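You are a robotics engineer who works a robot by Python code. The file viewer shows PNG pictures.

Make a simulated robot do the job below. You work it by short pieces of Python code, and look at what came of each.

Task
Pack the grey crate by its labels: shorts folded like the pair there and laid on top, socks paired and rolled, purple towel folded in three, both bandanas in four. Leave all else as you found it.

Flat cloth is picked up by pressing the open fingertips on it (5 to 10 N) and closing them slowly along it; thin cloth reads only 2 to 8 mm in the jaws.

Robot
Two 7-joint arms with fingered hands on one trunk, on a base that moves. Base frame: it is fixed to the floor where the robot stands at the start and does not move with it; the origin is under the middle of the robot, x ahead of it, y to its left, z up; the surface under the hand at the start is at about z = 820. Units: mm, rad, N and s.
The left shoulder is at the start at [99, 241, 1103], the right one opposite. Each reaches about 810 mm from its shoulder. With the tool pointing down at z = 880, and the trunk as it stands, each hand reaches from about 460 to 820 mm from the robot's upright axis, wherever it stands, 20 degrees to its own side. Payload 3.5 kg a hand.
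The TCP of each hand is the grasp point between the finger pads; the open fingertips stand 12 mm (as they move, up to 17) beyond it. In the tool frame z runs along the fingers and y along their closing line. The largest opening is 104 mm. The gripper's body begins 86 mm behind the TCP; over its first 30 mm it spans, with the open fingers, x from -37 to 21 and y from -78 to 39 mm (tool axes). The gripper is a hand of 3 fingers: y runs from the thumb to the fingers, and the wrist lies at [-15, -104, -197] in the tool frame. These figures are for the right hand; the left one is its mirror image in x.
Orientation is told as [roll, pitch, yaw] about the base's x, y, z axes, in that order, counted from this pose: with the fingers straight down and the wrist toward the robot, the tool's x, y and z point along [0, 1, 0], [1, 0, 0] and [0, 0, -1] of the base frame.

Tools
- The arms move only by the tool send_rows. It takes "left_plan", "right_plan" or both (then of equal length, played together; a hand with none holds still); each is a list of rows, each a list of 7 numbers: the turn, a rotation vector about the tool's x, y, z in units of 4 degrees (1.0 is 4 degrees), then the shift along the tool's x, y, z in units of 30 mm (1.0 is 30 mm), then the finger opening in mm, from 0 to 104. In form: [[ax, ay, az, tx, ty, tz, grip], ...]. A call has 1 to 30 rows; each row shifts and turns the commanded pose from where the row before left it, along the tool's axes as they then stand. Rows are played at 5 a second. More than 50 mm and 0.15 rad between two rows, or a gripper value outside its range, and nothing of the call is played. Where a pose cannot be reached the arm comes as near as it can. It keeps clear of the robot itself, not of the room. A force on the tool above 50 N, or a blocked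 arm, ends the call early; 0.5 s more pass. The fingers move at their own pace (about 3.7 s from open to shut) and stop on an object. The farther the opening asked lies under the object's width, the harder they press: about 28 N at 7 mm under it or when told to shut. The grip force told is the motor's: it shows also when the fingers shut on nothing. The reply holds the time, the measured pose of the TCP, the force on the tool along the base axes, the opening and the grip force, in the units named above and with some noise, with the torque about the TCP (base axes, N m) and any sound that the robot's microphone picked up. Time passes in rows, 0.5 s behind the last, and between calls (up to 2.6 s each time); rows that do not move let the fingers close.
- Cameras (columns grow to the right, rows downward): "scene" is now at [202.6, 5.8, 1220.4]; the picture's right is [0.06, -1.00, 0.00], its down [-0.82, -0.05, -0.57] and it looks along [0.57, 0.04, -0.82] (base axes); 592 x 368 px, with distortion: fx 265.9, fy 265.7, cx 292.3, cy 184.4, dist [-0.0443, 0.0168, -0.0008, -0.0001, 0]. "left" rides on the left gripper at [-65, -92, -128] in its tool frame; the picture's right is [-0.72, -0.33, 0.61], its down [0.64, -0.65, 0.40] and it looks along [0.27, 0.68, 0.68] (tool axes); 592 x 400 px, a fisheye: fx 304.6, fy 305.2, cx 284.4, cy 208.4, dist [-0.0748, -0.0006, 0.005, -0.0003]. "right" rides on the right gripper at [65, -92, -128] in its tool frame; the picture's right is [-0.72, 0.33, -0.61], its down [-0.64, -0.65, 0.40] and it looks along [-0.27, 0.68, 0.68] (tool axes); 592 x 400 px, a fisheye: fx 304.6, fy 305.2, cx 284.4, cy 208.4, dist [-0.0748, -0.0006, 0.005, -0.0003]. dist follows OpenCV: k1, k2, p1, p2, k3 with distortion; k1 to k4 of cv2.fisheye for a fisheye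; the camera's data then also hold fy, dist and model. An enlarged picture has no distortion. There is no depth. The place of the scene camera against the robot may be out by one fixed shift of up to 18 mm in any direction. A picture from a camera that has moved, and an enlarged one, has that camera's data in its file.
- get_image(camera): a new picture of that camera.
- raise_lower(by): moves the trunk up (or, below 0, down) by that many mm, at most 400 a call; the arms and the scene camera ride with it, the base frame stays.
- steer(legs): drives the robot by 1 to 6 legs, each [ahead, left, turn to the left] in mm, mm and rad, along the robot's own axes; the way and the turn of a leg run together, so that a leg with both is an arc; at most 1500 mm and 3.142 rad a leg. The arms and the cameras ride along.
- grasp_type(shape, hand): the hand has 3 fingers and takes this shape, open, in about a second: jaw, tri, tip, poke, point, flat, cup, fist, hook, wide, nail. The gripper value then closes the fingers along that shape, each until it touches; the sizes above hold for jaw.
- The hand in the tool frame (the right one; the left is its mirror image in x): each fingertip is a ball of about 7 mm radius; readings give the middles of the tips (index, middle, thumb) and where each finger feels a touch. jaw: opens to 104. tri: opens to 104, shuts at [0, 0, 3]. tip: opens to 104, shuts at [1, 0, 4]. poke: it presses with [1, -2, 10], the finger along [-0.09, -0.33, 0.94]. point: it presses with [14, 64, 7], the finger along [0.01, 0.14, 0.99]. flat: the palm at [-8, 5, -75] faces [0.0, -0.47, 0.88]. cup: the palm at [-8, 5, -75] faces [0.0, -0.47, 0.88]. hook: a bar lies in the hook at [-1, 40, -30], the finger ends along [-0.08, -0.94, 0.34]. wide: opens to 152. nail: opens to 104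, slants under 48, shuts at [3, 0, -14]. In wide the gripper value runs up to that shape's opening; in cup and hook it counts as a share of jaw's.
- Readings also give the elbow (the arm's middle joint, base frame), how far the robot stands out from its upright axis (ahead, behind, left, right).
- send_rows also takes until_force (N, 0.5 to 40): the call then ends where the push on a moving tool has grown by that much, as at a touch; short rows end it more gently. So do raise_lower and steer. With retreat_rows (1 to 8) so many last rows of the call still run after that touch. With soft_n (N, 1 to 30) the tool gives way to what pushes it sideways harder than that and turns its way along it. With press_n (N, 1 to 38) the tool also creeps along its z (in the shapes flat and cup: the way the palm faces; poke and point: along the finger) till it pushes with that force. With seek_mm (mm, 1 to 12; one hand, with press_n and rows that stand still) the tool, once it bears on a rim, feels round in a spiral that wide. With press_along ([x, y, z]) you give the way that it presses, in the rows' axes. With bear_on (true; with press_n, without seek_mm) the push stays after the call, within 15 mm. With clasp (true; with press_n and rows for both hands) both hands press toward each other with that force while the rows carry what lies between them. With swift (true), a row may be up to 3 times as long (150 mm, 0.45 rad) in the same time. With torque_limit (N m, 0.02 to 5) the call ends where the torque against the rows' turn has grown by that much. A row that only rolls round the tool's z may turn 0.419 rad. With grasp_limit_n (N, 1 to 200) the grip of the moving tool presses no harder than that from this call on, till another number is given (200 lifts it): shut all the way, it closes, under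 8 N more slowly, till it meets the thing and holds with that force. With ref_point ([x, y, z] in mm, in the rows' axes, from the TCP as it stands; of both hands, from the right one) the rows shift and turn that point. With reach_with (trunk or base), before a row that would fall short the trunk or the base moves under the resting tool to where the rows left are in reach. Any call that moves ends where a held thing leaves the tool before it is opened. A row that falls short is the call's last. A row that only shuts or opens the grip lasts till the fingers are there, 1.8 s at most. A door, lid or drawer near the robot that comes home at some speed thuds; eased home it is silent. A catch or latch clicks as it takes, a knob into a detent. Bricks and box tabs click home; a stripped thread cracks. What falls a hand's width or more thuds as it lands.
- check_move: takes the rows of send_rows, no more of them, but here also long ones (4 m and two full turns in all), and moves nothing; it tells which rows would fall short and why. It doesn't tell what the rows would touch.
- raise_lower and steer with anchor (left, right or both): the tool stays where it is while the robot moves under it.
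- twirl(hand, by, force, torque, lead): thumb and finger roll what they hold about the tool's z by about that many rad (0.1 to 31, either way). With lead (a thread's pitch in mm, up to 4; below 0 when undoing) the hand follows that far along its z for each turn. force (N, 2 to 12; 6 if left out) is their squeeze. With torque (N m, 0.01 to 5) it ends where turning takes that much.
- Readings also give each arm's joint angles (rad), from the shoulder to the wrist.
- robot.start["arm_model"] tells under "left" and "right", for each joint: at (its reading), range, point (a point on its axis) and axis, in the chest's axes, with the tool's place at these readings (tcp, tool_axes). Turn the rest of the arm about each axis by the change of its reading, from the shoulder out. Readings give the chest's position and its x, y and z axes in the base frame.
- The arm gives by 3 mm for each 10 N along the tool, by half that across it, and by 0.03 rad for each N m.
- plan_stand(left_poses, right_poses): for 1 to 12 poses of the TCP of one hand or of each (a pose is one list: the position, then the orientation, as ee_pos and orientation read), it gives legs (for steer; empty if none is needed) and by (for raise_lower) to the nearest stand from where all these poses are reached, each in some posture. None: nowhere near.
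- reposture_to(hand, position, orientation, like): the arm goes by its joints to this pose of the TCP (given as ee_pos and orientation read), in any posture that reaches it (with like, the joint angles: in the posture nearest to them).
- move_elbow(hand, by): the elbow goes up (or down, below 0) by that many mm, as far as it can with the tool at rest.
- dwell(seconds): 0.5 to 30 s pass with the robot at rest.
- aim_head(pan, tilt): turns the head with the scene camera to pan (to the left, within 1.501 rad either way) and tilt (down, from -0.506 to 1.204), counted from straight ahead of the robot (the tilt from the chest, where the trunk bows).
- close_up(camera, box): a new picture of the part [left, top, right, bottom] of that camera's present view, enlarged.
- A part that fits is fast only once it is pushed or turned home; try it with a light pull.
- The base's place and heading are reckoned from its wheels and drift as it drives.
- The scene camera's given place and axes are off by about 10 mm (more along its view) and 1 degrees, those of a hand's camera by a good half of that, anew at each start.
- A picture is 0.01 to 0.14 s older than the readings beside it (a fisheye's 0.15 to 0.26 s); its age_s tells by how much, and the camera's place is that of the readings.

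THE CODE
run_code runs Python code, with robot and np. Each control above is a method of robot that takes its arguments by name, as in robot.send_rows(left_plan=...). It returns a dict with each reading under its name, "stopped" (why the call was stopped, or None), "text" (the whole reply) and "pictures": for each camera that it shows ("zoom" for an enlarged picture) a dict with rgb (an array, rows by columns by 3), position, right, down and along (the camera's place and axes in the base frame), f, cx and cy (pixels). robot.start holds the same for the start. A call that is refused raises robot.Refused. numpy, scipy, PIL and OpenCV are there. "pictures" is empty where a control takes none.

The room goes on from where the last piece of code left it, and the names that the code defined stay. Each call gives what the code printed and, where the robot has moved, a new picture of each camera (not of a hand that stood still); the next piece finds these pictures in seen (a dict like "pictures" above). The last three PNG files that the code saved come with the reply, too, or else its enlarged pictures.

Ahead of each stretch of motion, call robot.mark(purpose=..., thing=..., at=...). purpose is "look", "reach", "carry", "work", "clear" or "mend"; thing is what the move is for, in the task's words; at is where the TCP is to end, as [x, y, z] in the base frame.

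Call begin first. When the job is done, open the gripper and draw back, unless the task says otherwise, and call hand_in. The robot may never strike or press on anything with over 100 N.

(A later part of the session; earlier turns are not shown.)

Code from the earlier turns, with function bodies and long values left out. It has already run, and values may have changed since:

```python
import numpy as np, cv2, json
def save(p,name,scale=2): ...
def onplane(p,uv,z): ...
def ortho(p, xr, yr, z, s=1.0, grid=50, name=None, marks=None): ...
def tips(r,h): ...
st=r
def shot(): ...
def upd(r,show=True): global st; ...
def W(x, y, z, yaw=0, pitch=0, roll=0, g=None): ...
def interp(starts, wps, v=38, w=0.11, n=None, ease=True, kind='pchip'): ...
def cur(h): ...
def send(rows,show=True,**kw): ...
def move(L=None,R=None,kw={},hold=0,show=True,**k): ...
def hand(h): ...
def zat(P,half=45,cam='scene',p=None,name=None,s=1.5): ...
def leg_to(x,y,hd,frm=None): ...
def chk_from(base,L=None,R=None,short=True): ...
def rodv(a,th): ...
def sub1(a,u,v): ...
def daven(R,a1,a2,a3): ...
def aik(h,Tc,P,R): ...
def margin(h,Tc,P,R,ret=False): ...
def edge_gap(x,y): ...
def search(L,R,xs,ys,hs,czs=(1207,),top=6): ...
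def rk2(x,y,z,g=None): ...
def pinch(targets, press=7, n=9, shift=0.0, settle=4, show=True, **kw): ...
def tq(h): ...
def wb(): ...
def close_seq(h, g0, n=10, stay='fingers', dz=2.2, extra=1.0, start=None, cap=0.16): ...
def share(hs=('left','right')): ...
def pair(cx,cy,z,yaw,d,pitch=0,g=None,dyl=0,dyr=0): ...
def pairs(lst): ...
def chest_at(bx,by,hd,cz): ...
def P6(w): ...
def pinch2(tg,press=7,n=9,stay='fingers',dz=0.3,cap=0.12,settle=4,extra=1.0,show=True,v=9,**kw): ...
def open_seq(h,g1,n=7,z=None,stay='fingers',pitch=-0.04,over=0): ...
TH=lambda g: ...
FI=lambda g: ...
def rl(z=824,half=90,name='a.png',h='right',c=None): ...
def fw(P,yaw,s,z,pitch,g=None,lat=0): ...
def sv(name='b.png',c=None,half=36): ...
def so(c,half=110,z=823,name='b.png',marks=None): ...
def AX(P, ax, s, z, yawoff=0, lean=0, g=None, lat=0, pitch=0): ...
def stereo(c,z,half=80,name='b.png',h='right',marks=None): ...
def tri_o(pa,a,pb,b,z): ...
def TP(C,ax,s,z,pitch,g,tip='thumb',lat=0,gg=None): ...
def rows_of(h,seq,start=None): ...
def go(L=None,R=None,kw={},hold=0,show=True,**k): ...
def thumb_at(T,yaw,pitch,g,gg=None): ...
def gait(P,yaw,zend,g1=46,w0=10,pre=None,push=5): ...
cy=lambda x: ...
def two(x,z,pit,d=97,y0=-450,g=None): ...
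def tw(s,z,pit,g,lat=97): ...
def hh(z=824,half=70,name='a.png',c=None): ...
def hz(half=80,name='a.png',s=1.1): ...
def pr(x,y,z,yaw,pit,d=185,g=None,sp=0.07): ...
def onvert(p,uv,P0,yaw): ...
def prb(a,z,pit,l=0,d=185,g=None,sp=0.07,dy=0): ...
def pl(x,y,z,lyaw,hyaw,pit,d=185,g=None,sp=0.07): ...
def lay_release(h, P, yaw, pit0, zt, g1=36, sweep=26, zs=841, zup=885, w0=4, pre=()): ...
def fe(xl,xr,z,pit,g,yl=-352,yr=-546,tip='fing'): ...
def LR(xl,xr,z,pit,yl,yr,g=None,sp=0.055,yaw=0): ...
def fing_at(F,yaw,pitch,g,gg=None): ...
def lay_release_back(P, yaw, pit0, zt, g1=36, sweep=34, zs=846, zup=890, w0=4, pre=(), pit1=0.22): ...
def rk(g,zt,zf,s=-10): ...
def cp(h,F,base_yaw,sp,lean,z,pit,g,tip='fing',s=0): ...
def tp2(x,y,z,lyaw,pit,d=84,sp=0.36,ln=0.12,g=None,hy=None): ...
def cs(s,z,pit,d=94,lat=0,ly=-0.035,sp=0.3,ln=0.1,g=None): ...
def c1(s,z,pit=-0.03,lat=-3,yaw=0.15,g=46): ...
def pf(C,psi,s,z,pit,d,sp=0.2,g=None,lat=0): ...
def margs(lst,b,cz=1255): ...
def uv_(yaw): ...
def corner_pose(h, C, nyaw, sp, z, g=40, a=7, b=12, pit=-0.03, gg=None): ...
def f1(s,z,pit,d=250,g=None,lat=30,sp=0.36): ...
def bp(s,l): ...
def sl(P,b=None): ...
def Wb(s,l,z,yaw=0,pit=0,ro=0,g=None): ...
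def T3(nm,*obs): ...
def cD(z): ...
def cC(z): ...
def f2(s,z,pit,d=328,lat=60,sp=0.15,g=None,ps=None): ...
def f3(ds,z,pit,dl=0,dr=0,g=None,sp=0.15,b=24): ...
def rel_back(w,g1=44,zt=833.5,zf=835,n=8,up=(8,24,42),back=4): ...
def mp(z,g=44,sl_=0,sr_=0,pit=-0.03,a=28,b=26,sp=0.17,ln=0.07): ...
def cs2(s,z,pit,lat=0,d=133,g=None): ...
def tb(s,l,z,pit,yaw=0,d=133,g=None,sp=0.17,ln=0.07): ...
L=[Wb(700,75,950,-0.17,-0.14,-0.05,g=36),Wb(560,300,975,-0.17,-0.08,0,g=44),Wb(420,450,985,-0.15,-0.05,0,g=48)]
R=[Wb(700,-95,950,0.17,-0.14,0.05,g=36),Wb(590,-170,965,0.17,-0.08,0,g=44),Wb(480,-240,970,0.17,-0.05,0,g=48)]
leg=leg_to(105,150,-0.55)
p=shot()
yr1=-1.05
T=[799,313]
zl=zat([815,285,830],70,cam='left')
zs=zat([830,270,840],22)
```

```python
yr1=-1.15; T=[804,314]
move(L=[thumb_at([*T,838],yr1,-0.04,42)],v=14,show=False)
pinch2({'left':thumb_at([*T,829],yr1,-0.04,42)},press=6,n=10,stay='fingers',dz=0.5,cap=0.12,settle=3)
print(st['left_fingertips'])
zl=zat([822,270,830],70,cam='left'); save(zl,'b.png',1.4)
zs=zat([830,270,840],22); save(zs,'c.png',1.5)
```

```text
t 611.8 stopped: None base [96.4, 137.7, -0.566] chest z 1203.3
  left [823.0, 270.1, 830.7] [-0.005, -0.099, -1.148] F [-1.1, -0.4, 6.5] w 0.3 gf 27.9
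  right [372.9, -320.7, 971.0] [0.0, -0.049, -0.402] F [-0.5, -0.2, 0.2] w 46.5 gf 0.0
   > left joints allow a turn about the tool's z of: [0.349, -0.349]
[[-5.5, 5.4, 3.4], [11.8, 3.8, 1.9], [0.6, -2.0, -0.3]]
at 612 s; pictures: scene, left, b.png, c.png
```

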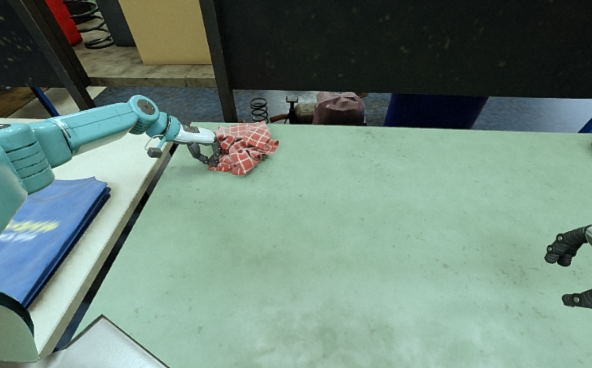

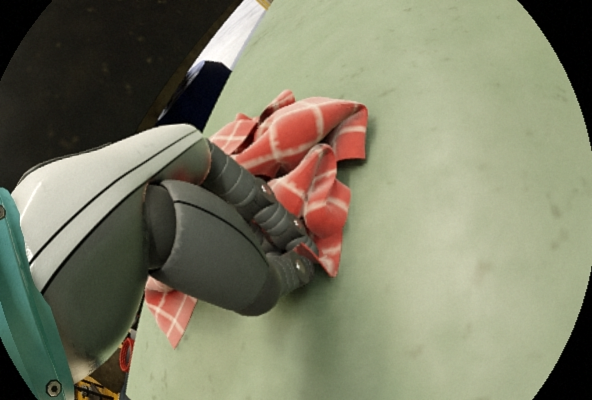

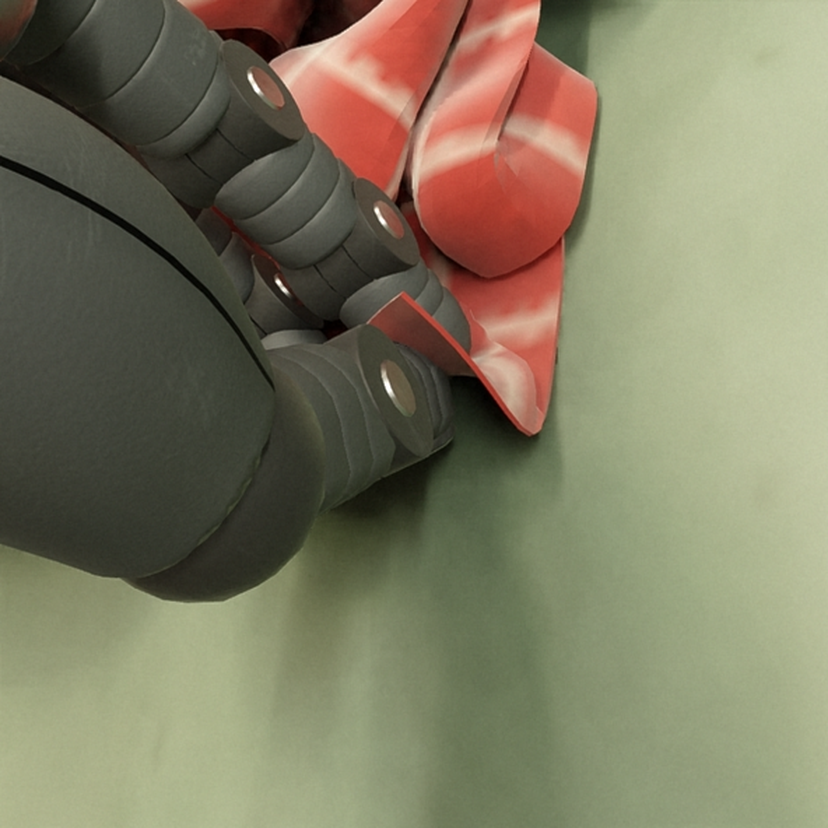

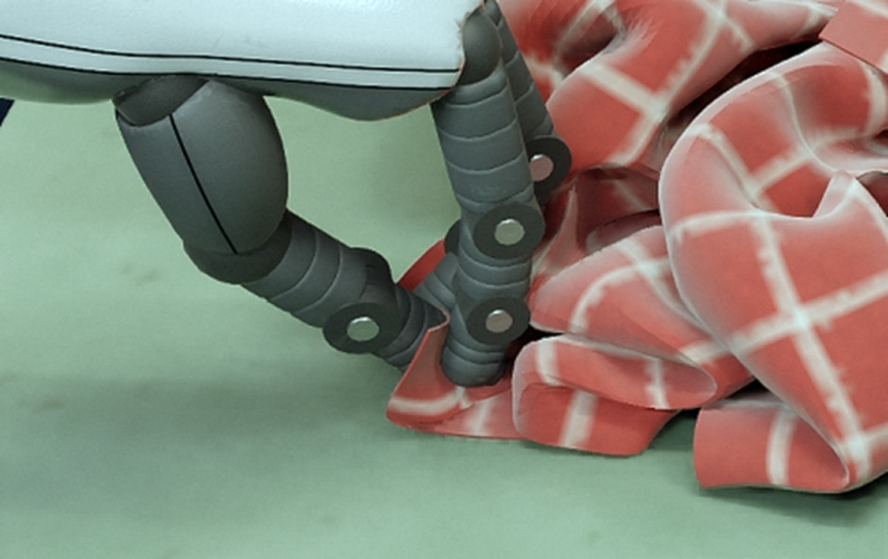

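```python
L=[W(812,278,848,-1.1,-0.1),W(680,290,860,-0.85,-0.1),W(540,280,858,-0.7,-0.08)]
print(margs([(w,None) for w in L],tuple(st['robot x, y, heading']),1203))
robot.mark(purpose='work',thing='red bandana (draw out)',at=[540,280,858])
go(L=L,v=24)
p=shot(); save(p,'a.png',2)
zs=zat([700,220,840],55); save(zs,'b.png',1.8)
zl=zat([660,220,835],130,cam='left'); save(zl,'c.png',1.6)
```

```text
[(0.59, None), (0.56, None), (0.03, None)]
14 rows: every row is in reach
t 615.1 stopped: None base [96.5, 137.7, -0.566] chest z 1203.2
  left [539.4, 280.7, 854.3] [0.003, -0.073, -0.7] F [0.2, -0.7, -0.3] w 0.0 gf 27.8
  right [373.5, -320.6, 970.9] [0.0, -0.049, -0.402] F [-0.6, -0.2, -0.2] w 46.5 gf 0.1
   > left joints allow a turn about the tool's z of: [0.524, 0.0]
at 615 s; pictures: scene, left, a.png, b.png, c.png
```

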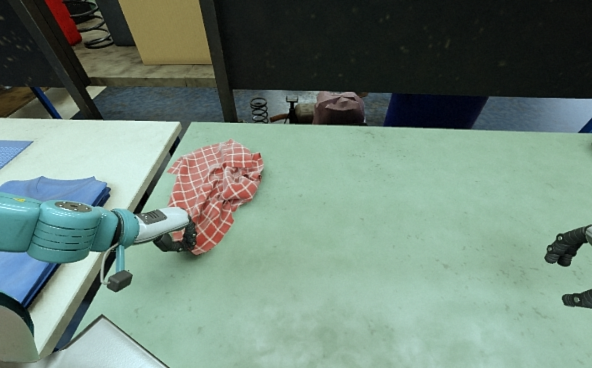

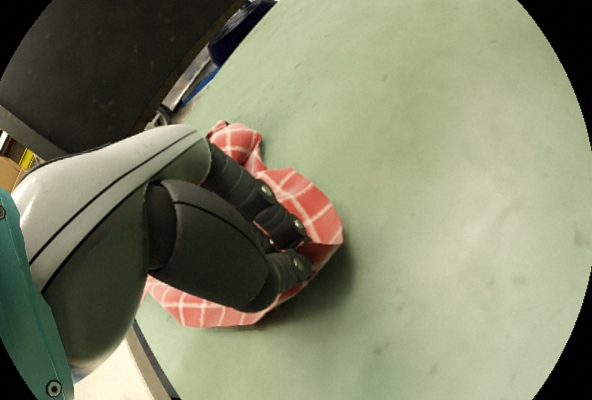

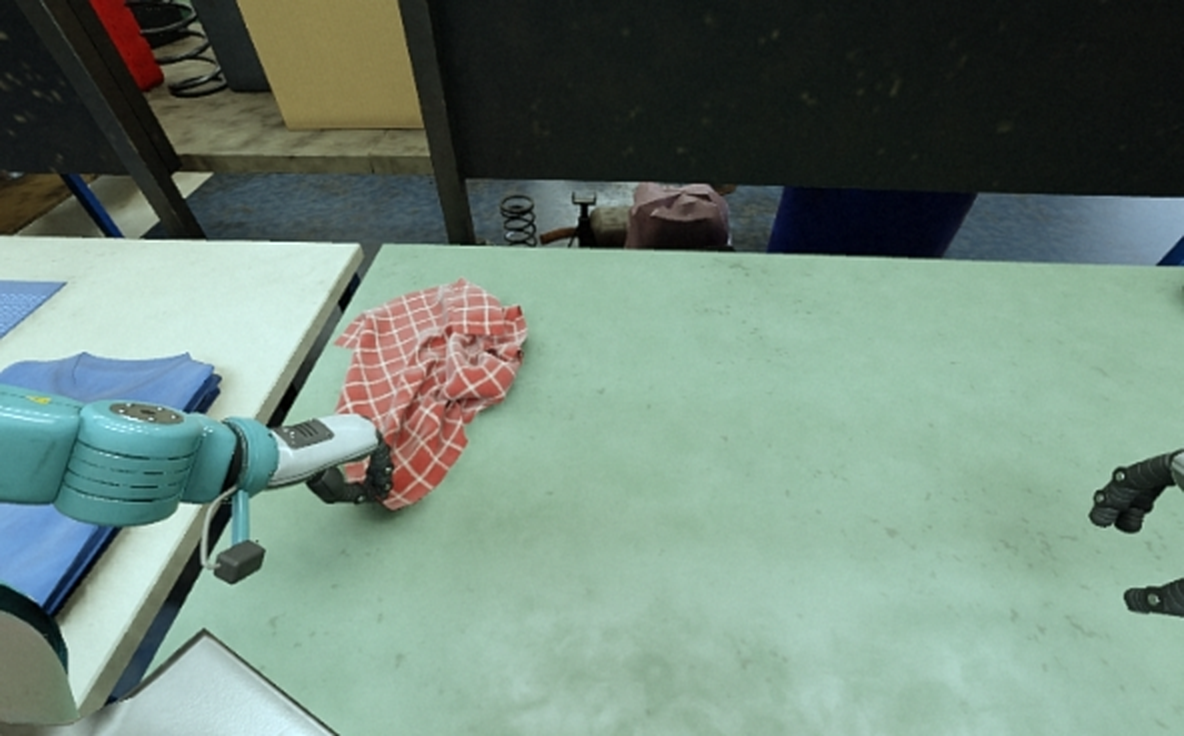

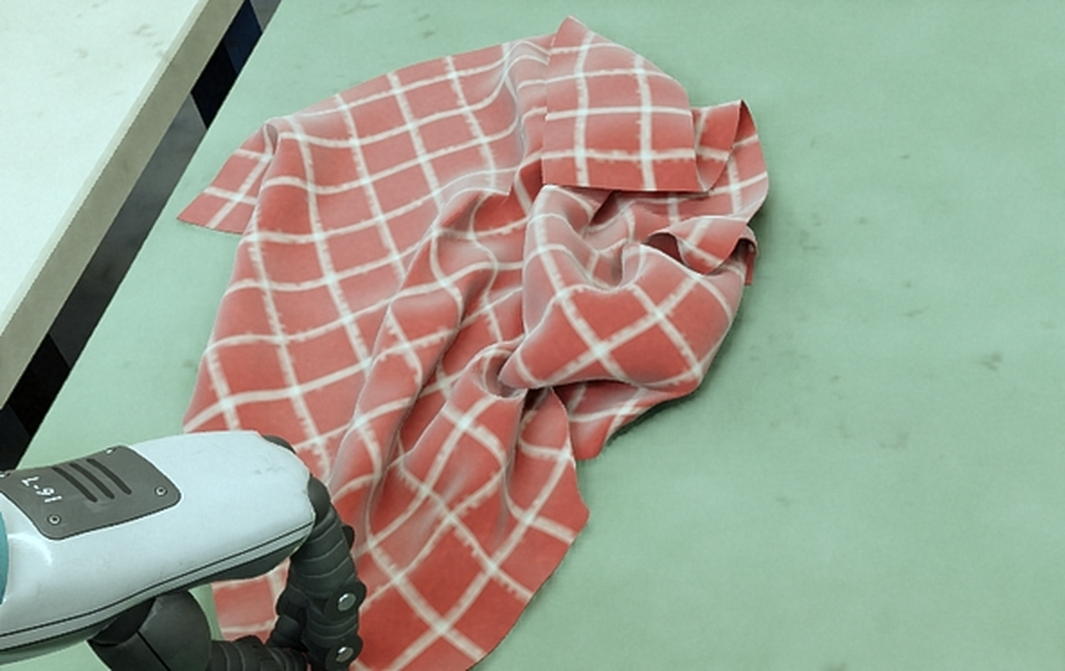

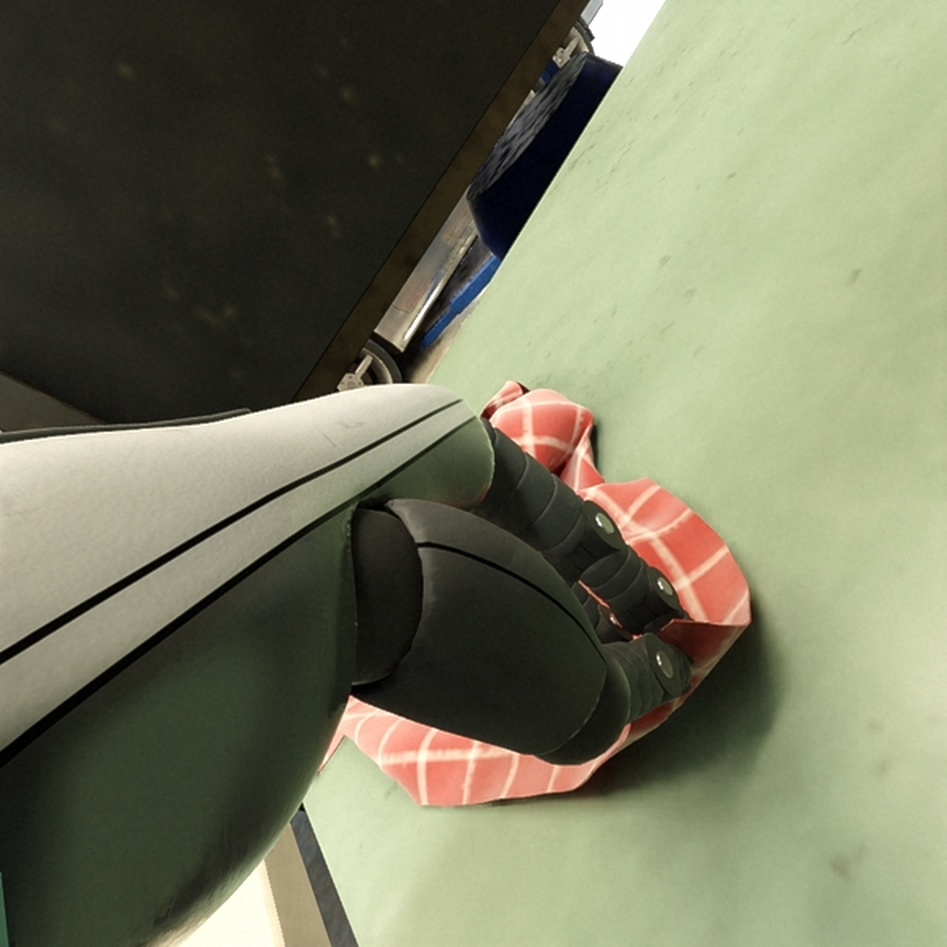

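```python
L=[W(528,150,852,-0.55,-0.06),W(512,-10,846,-0.35,-0.04)]
print(margs([(w,None) for w in L],tuple(st['robot x, y, heading']),1203))
robot.mark(purpose='work',thing='red bandana (draw out)',at=[512,-10,846])
go(L=L,v=24)
p=shot(); save(p,'a.png',2)
zs=zat([620,140,830],75); save(zs,'b.png',1.8)
zl=zat([540,30,835],130,cam='left'); save(zl,'c.png',1.3)
```

```text
[(0.01, None), (0.4, None)]
14 rows: left hand would fall short: row 2, 3, 4, 5 (row 2: joint 4 at its end (1 is at the shoulder); short by 7.0 mm and 0.017 rad; another posture of the arm reaches the last pose; with reach_with the robot looks for a place from which the rows are in reach)
Traceback (most recent call last):
  File "code246", line 4, in <module>
    go(L=L,v=24)
    ~~^^^^^^^^^^
  File "code91", line 3, in go
    if 'every' not in t: raise RuntimeError('not in reach')
                         ^^^^^^^^^^^^^^^^^^^^^^^^^^^^^^^^^^
RuntimeError: not in reach
at 615 s; pictures: scene
```

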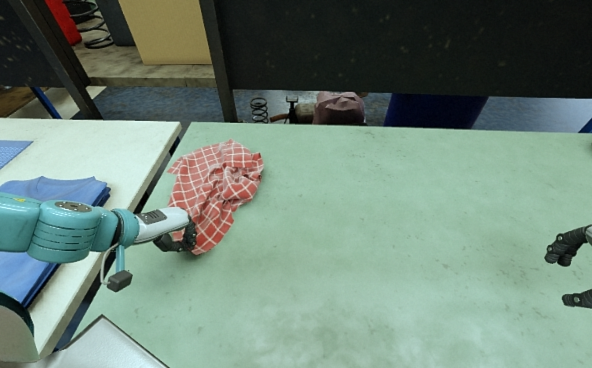

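```python
L=[W(548,215,852,-0.7,-0.03),W(545,120,850,-0.6,-0.02),W(515,-15,846,-0.4,-0.03)]
print(margs([(w,None) for w in L],tuple(st['robot x, y, heading']),1203))
go(L=L,v=24)
p=shot(); save(p,'a.png',2)
zs=zat([620,140,830],75); save(zs,'b.png',1.8)
zl=zat([540,30,835],130,cam='left'); save(zl,'c.png',1.3)
```

```text
[(0.04, None), (0.11, None), (0.41, None)]
14 rows: every row is in reach
t 618.4 stopped: None base [96.5, 137.7, -0.566] chest z 1202.9
  left [515.3, -14.8, 846.4] [0.003, -0.028, -0.4] F [0.7, -0.2, -0.1] w 0.0 gf 27.6
  right [373.7, -320.6, 970.9] [-0.002, -0.049, -0.402] F [-0.6, -0.3, -0.2] w 46.5 gf 0.1
   > left joints allow a turn about the tool's z of: [1.396, -1.396]
at 619 s; pictures: scene, left, a.png, b.png, c.png
```

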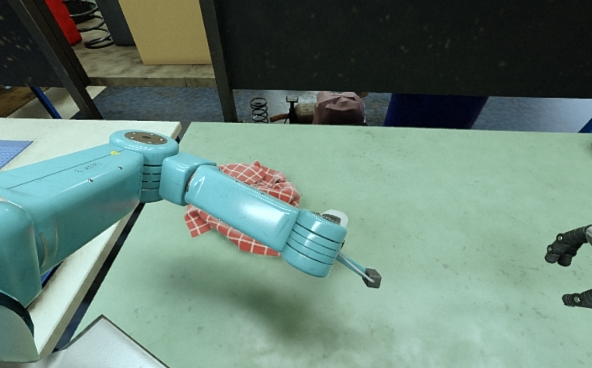

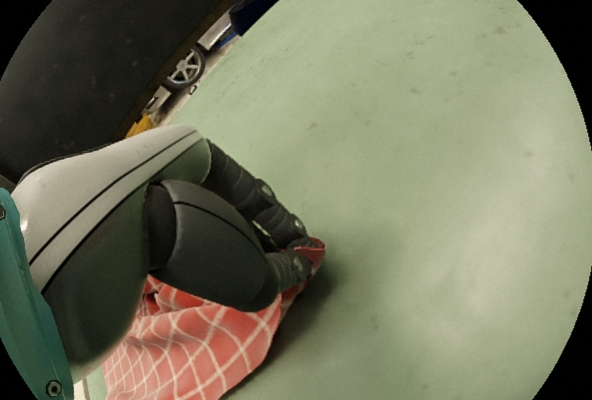

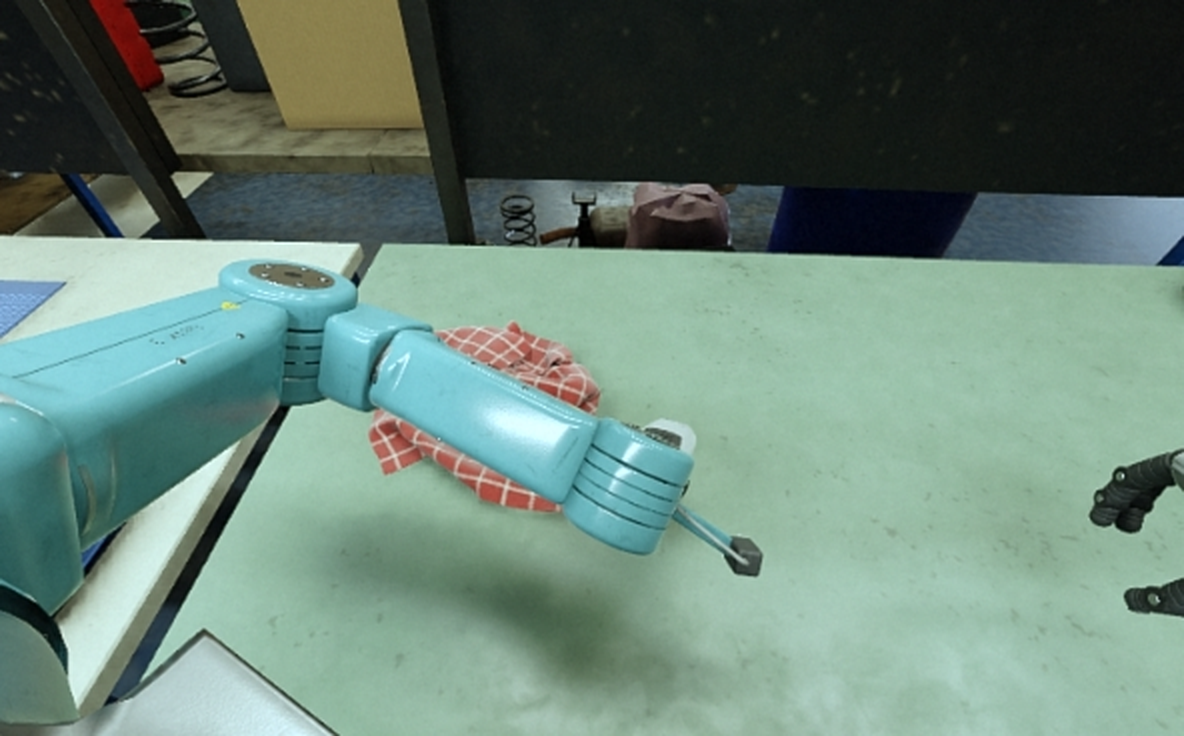

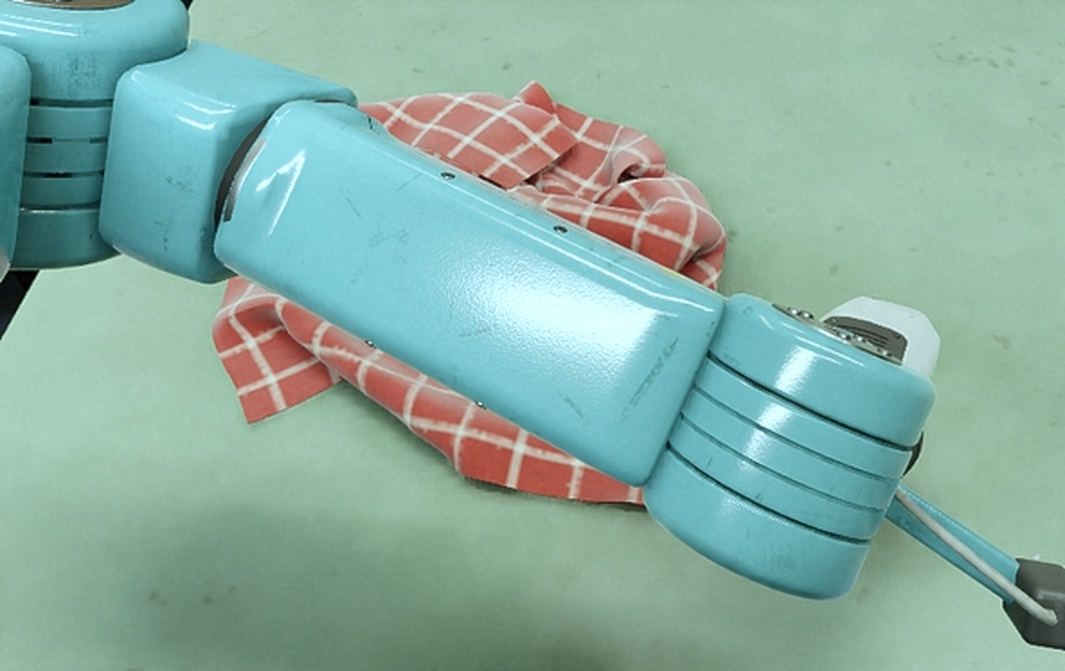

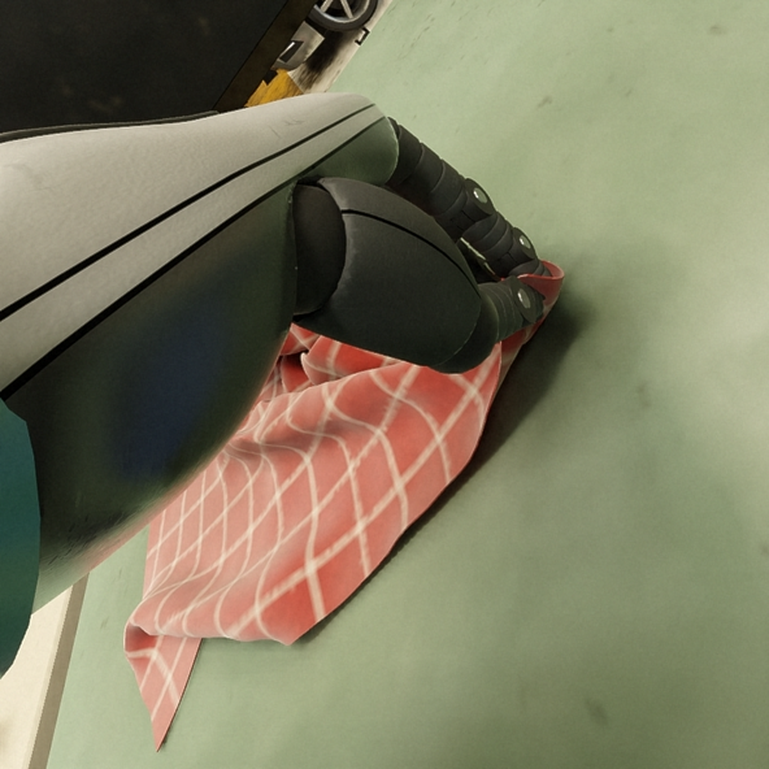

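```python
L=[W(510,-24,842,0.15,-0.05,g=0)]
print(margs([(w,None) for w in L],tuple(st['robot x, y, heading']),1203))
s0=interp({'left':cur('left')},{'left':L},v=20,w=0.13)['left']
w=L[-1]; s1=[fing_at([519,-22.6,838+dz],0.15,-0.05,g) for g,dz in((9,0),(17,0),(25,2),(31,8),(36,22),(40,42))]
s2=interp({'left':s1[-1]},{'left':[W(530,60,925,-0.1,-0.03,g=44),W(575,220,950,-0.55,-0.03,g=44)]},v=40)['left']
robot.mark(purpose='clear',thing='red bandana',at=[575,220,950])
send({'left_plan':rows_of('left',s0+s1+s2)})
p=shot(); save(p,'a.png',2)
zs=zat([520,20,830],36); save(zs,'b.png',1.6)
```

```text
[(0.38, None)]
t 622.4 stopped: None base [96.4, 137.6, -0.566] chest z 1203.8
  left [545.8, 105.2, 935.2] [0.002, -0.031, -0.239] F [0.0, -0.8, -0.5] w 42.3 gf 0.0
  right [373.5, -321.3, 970.3] [0.0, -0.049, -0.402] F [-0.8, -0.3, -0.5] w 46.5 gf 0.1
   > left hand out of reach, approached as far as the arm can: row 17 (row 17: joint 4 at its end (1 is at the shoulder); short by 20.0 mm and 0.052 rad)
   > left joints allow a turn about the tool's z of: [0.0, -1.047]
at 622 s; pictures: scene, left, a.png, b.png
```

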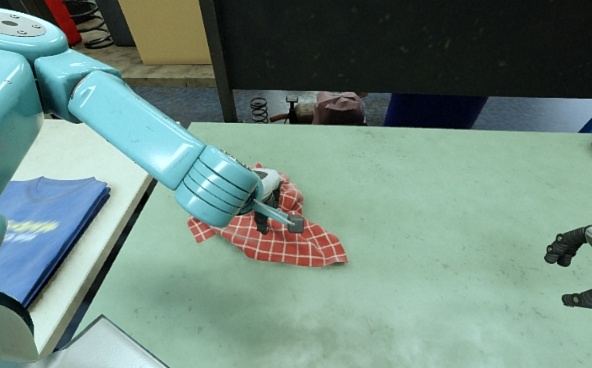

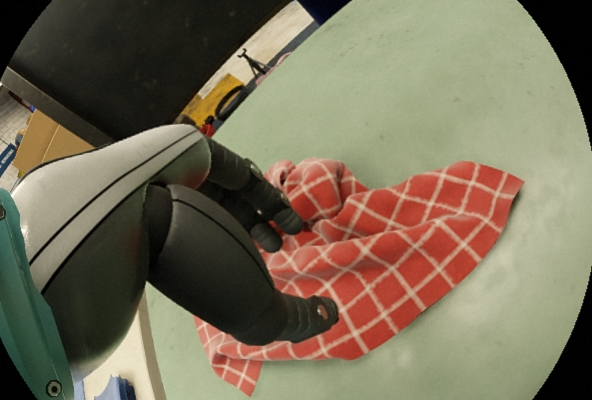

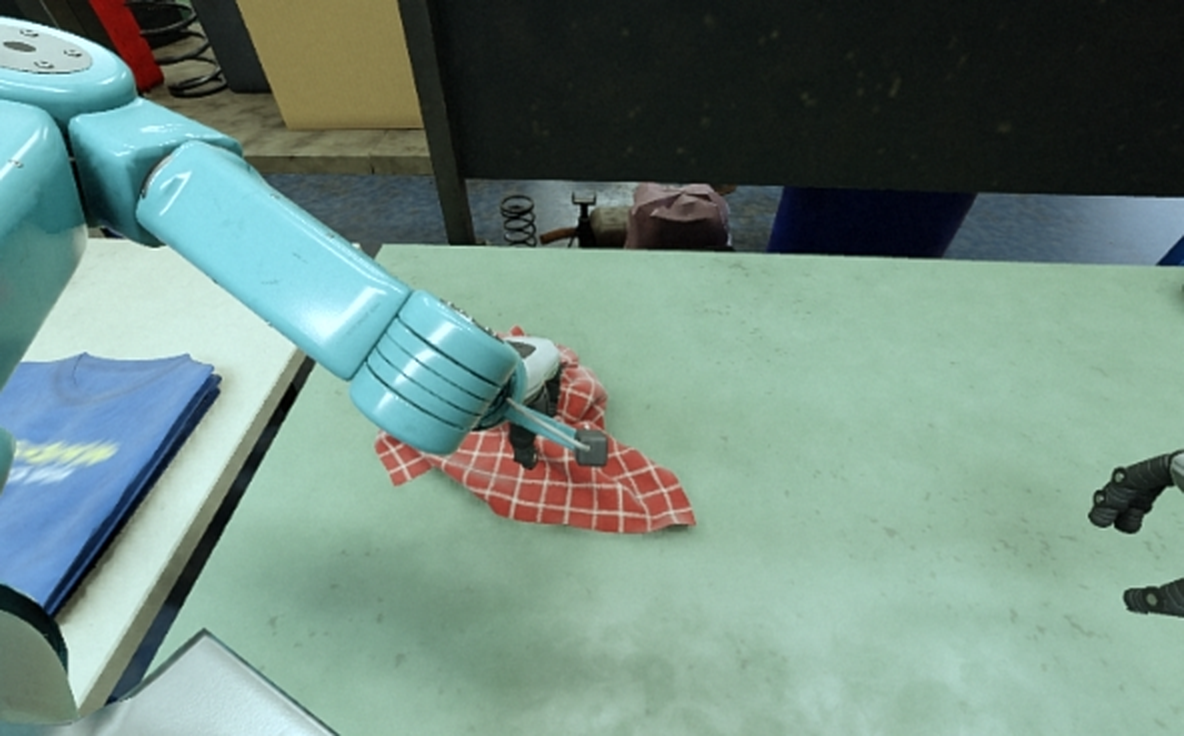

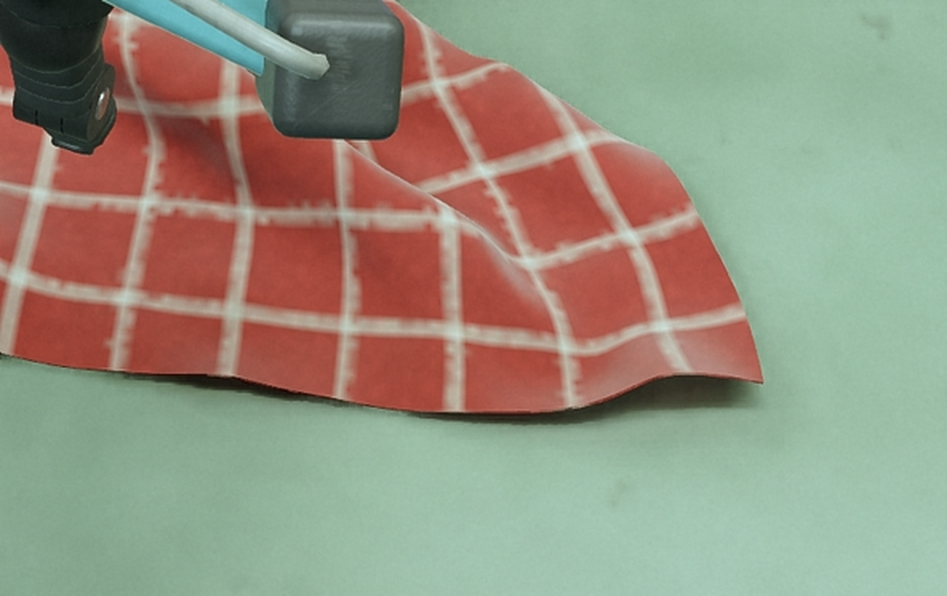

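```python
print(st['left_joint angles'],st['left_elbow'])
for uv in((696,524),(394,486)): print(onplane(p,np.array(uv)/2,823)[0].round())
best=[]
for bx in(-60,-30,0,30):
  for by in(150,200,250,300):
    for hd in(-0.5,-0.4,-0.3):
      for ps in(-0.55,):
        Ob=np.array([bx,by]); 
        def f2(s,z,pit,lat=50): return pf(Ob,ps,s,z,pit,330,0.15,None,lat)
        lst=[(W(590,235,830,-0.55,-0.05),W(530,-22,830,0.3,-0.05)),f2(405,1222,0.1),f2(700,968,-0.3),f2(510,838,0.05)]
        m=margs(lst,(bx,by,hd),1255); c=Ob+550*uv_(ps)[0]+50*uv_(ps)[1]
        best.append((min(min(a) for a in m),bx,by,hd,m,c.round()))
for b in sorted(best,key=lambda a:-a[0])[:10]: print(b)
```

```text
[1.826, 0.883, -2.046, 2.51, 0.693, -1.587, 2.056] [578.0, 376.0, 1215.0]
[496. -52. 823.]
[564. 271. 823.]
(0.36, 0, 150, -0.5, [(0.73, 0.37), (0.38, 0.36), (0.63, 0.8), (0.84, 0.79)], array([495., -95.]))
(0.36, 0, 200, -0.5, [(0.76, 0.37), (0.38, 0.36), (0.63, 0.8), (0.84, 0.79)], array([495., -45.]))
(0.36, 30, 150, -0.5, [(0.62, 0.48), (0.38, 0.36), (0.63, 0.8), (0.84, 0.79)], array([525., -95.]))
(0.36, 30, 200, -0.5, [(0.65, 0.57), (0.38, 0.36), (0.63, 0.8), (0.84, 0.79)], array([525., -45.]))
(0.36, 30, 250, -0.5, [(0.71, 0.59), (0.38, 0.36), (0.63, 0.8), (0.84, 0.79)], array([525.,   5.]))
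(0.36, 30, 300, -0.5, [(0.8, 0.49), (0.38, 0.36), (0.63, 0.8), (0.84, 0.79)], array([525.,  55.]))
(0.32, 0, 250, -0.5, [(0.82, 0.32), (0.38, 0.36), (0.63, 0.8), (0.84, 0.79)], array([495.,   5.]))
(0.27, -30, 150, -0.4, [(0.95, 0.33), (0.47, 0.27), (0.4, 1.03), (0.96, 0.69)], array([465., -95.]))
(0.27, -30, 200, -0.4, [(0.99, 0.32), (0.47, 0.27), (0.4, 1.03), (0.96, 0.69)], array([465., -45.]))
(0.27, -30, 250, -0.4, [(1.06, 0.28), (0.47, 0.27), (0.4, 1.03), (0.96, 0.69)], array([465.,   5.]))
at 622 s; pictures: none, as the robot has not moved
```

```python
robot.mark(purpose='reach',thing='red bandana (two corners)',at=[600,245,870])
upd(robot.steer(legs=[leg_to(-5,200,-0.42)]),False)
upd(robot.raise_lower(by=52),False)
upd(robot.aim_head(pan=0.1,tilt=0.88))
print(st['left_joint angles'],st['left_elbow'])
p=shot(); save(p,'a.png',2)
```

```text
t 626.6 stopped: None base [1.4, 198.6, -0.42] chest z 1255.6
  left [445.5, 233.7, 986.5] [0.002, -0.03, -0.091] F [0.5, -0.6, 0.1] w 42.3 gf 0.0
  right [336.8, -213.6, 1022.9] [-0.002, -0.049, -0.255] F [-1.0, -0.3, -0.2] w 46.5 gf 0.0
[1.016, 0.904, -1.201, 2.457, 0.513, -1.848, 1.606] [391.0, 530.0, 1137.0]
at 627 s; pictures: scene, right, left, a.png
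```

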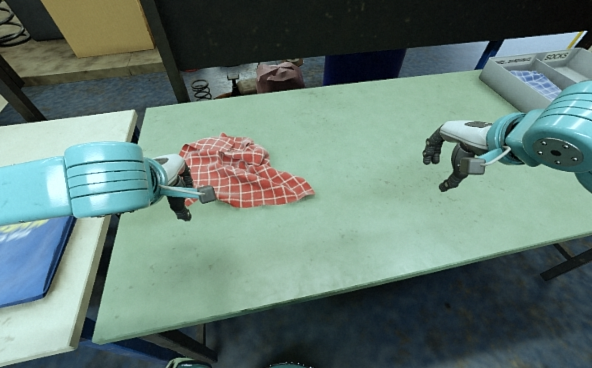

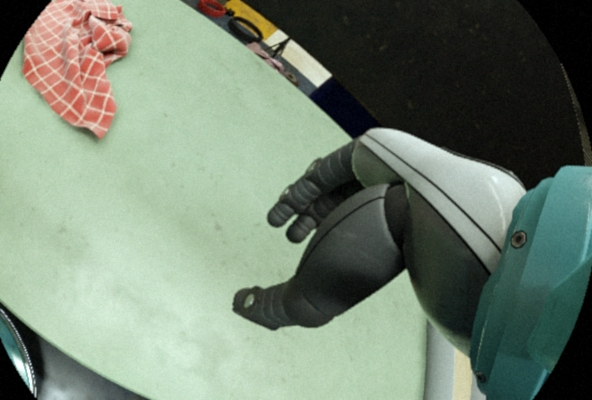

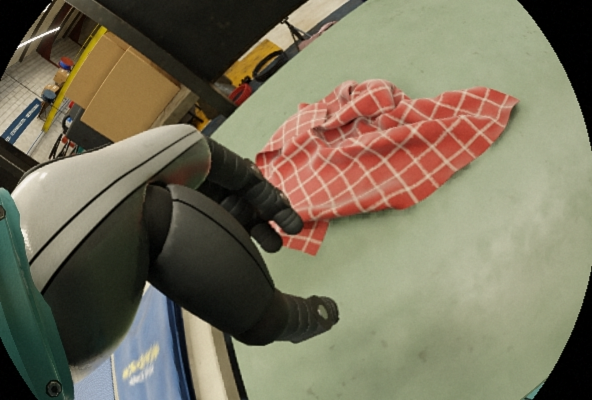

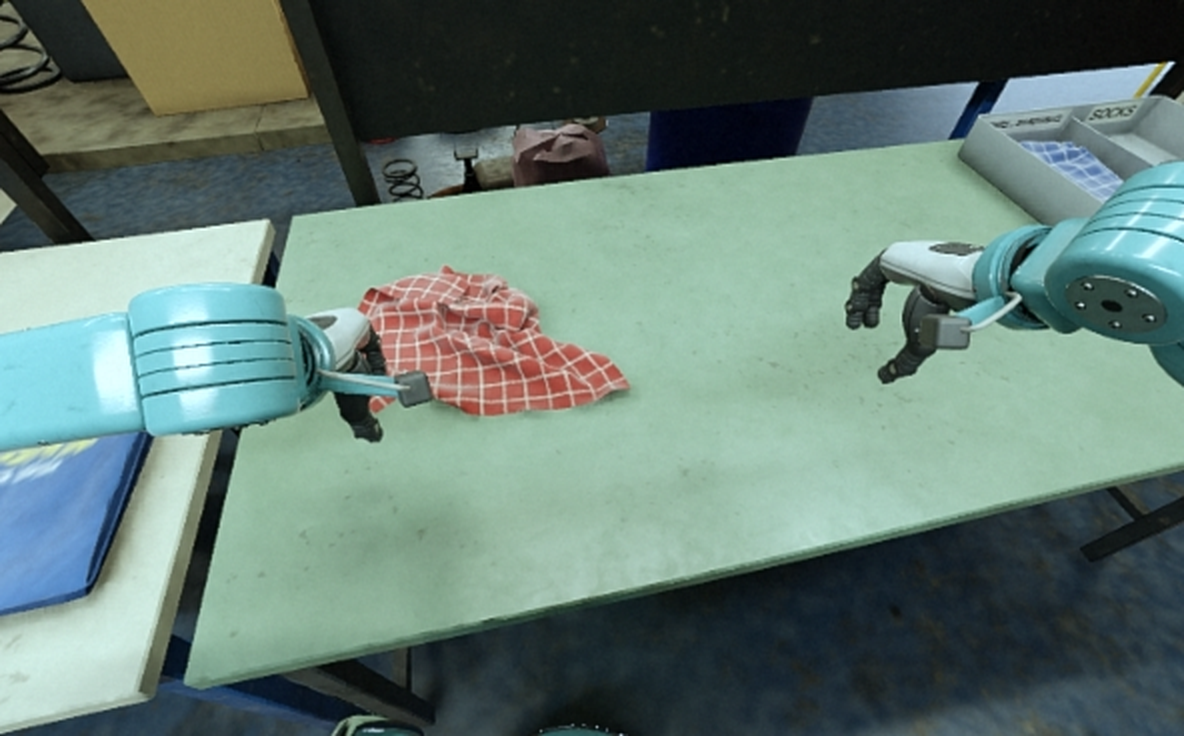

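```python
zl=zat([590,250,825],60,cam='left'); save(zl,'c.png',1.4)
ql=hand('left'); ortho(ql,(440,760),(-100,360),823,2.3,grid=20,name='a.png')
zs=zat([530,-10,825],30); ortho(zs,(460,620),(-90,110),824,4,grid=20,name='b.png')
zr=zat([500,-50,825],40,cam='right')
T3('R1',(p,(631,389),2),(ql,(518,100),1),(hand('right'),(101,139),1))
```

```text
R1 [498.8 -51.7 824.7] [556.2 -25.7 824.7] [3.3, 2.9, 0.5]
at 627 s; pictures: c.png, a.png, b.png
```

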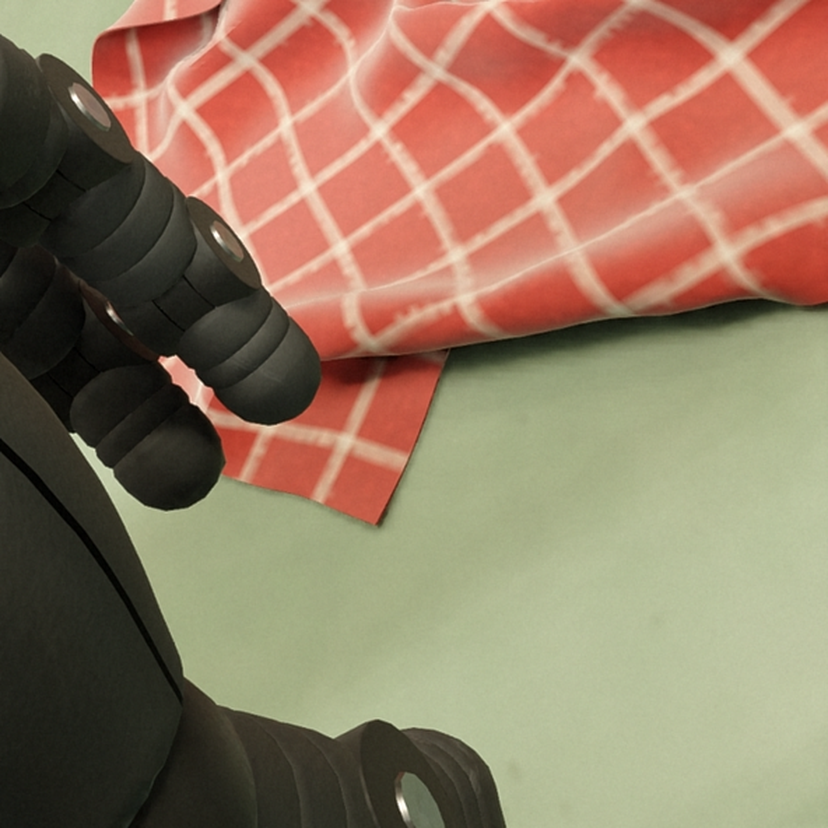

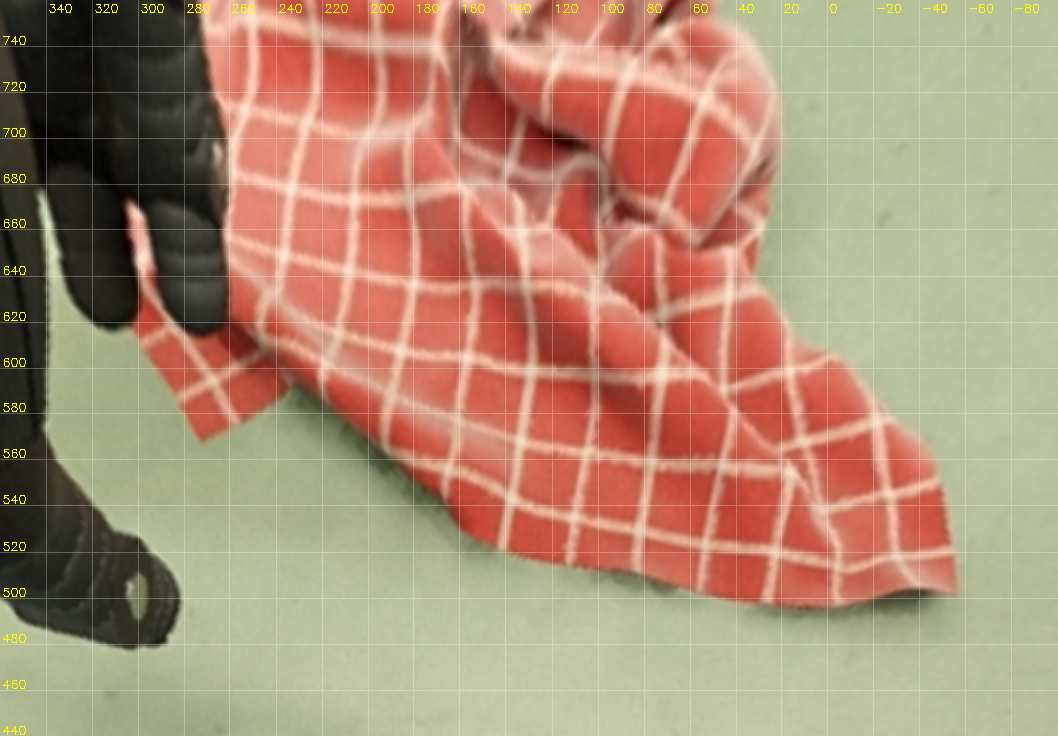

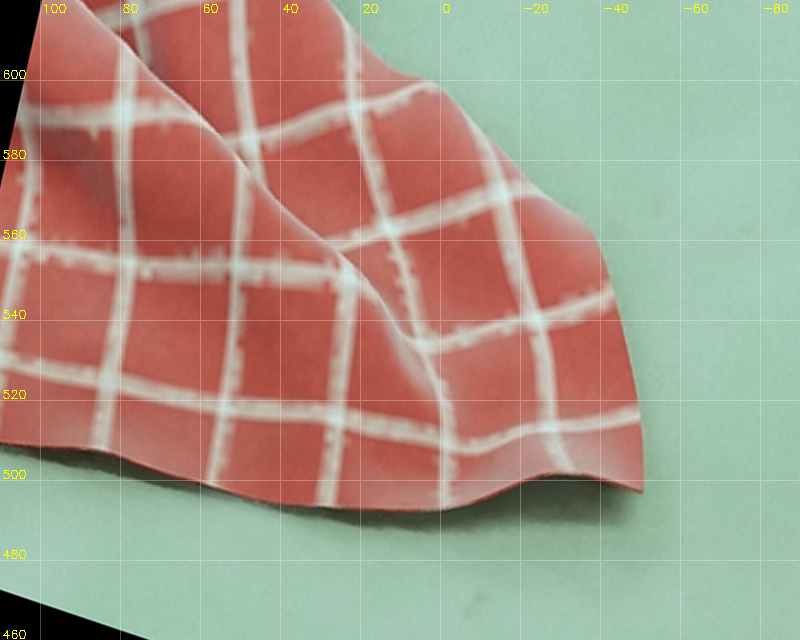

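```python
def cL(z,sp=0.12,a=3,b=16,g=37): return corner_pose('left',[568,271],0.53,sp,z,g=g,a=a,b=b)
def cR(z,sp=0.15,a=-10,b=18,g=40): return corner_pose('right',[497,-51],0.12,sp,z,g=g,a=a,b=b)
b2=tuple(st['robot x, y, heading'])
print(margs([(cL(870),cR(870)),(cL(829),cR(829))],b2))
go(L=[W(545,262,925,0.2,-0.03,g=38),cL(866)],R=[W(460,-90,930,0.08,-0.03,g=42),cR(866)],v=34)
hh(822,60); hz(70,'b.png')
```

```text
[(0.61, 0.7), (0.65, 0.66)]
10 rows: every row is in reach
t 629.1 stopped: None base [1.4, 198.6, -0.42] chest z 1256.3
  left [603.0, 269.5, 869.4] [0.002, -0.03, 0.41] F [-0.2, -0.9, -0.2] w 37.1 gf 0.1
  right [512.4, -26.6, 870.0] [-0.004, -0.033, 0.269] F [-0.3, -1.0, 0.3] w 40.6 gf 0.0
   > left joints allow a turn about the tool's z of: [1.396, -1.745]
   > right joints allow a turn about the tool's z of: [1.745, -0.873]
at 629 s; pictures: scene, right, left, a.png, b.png
```

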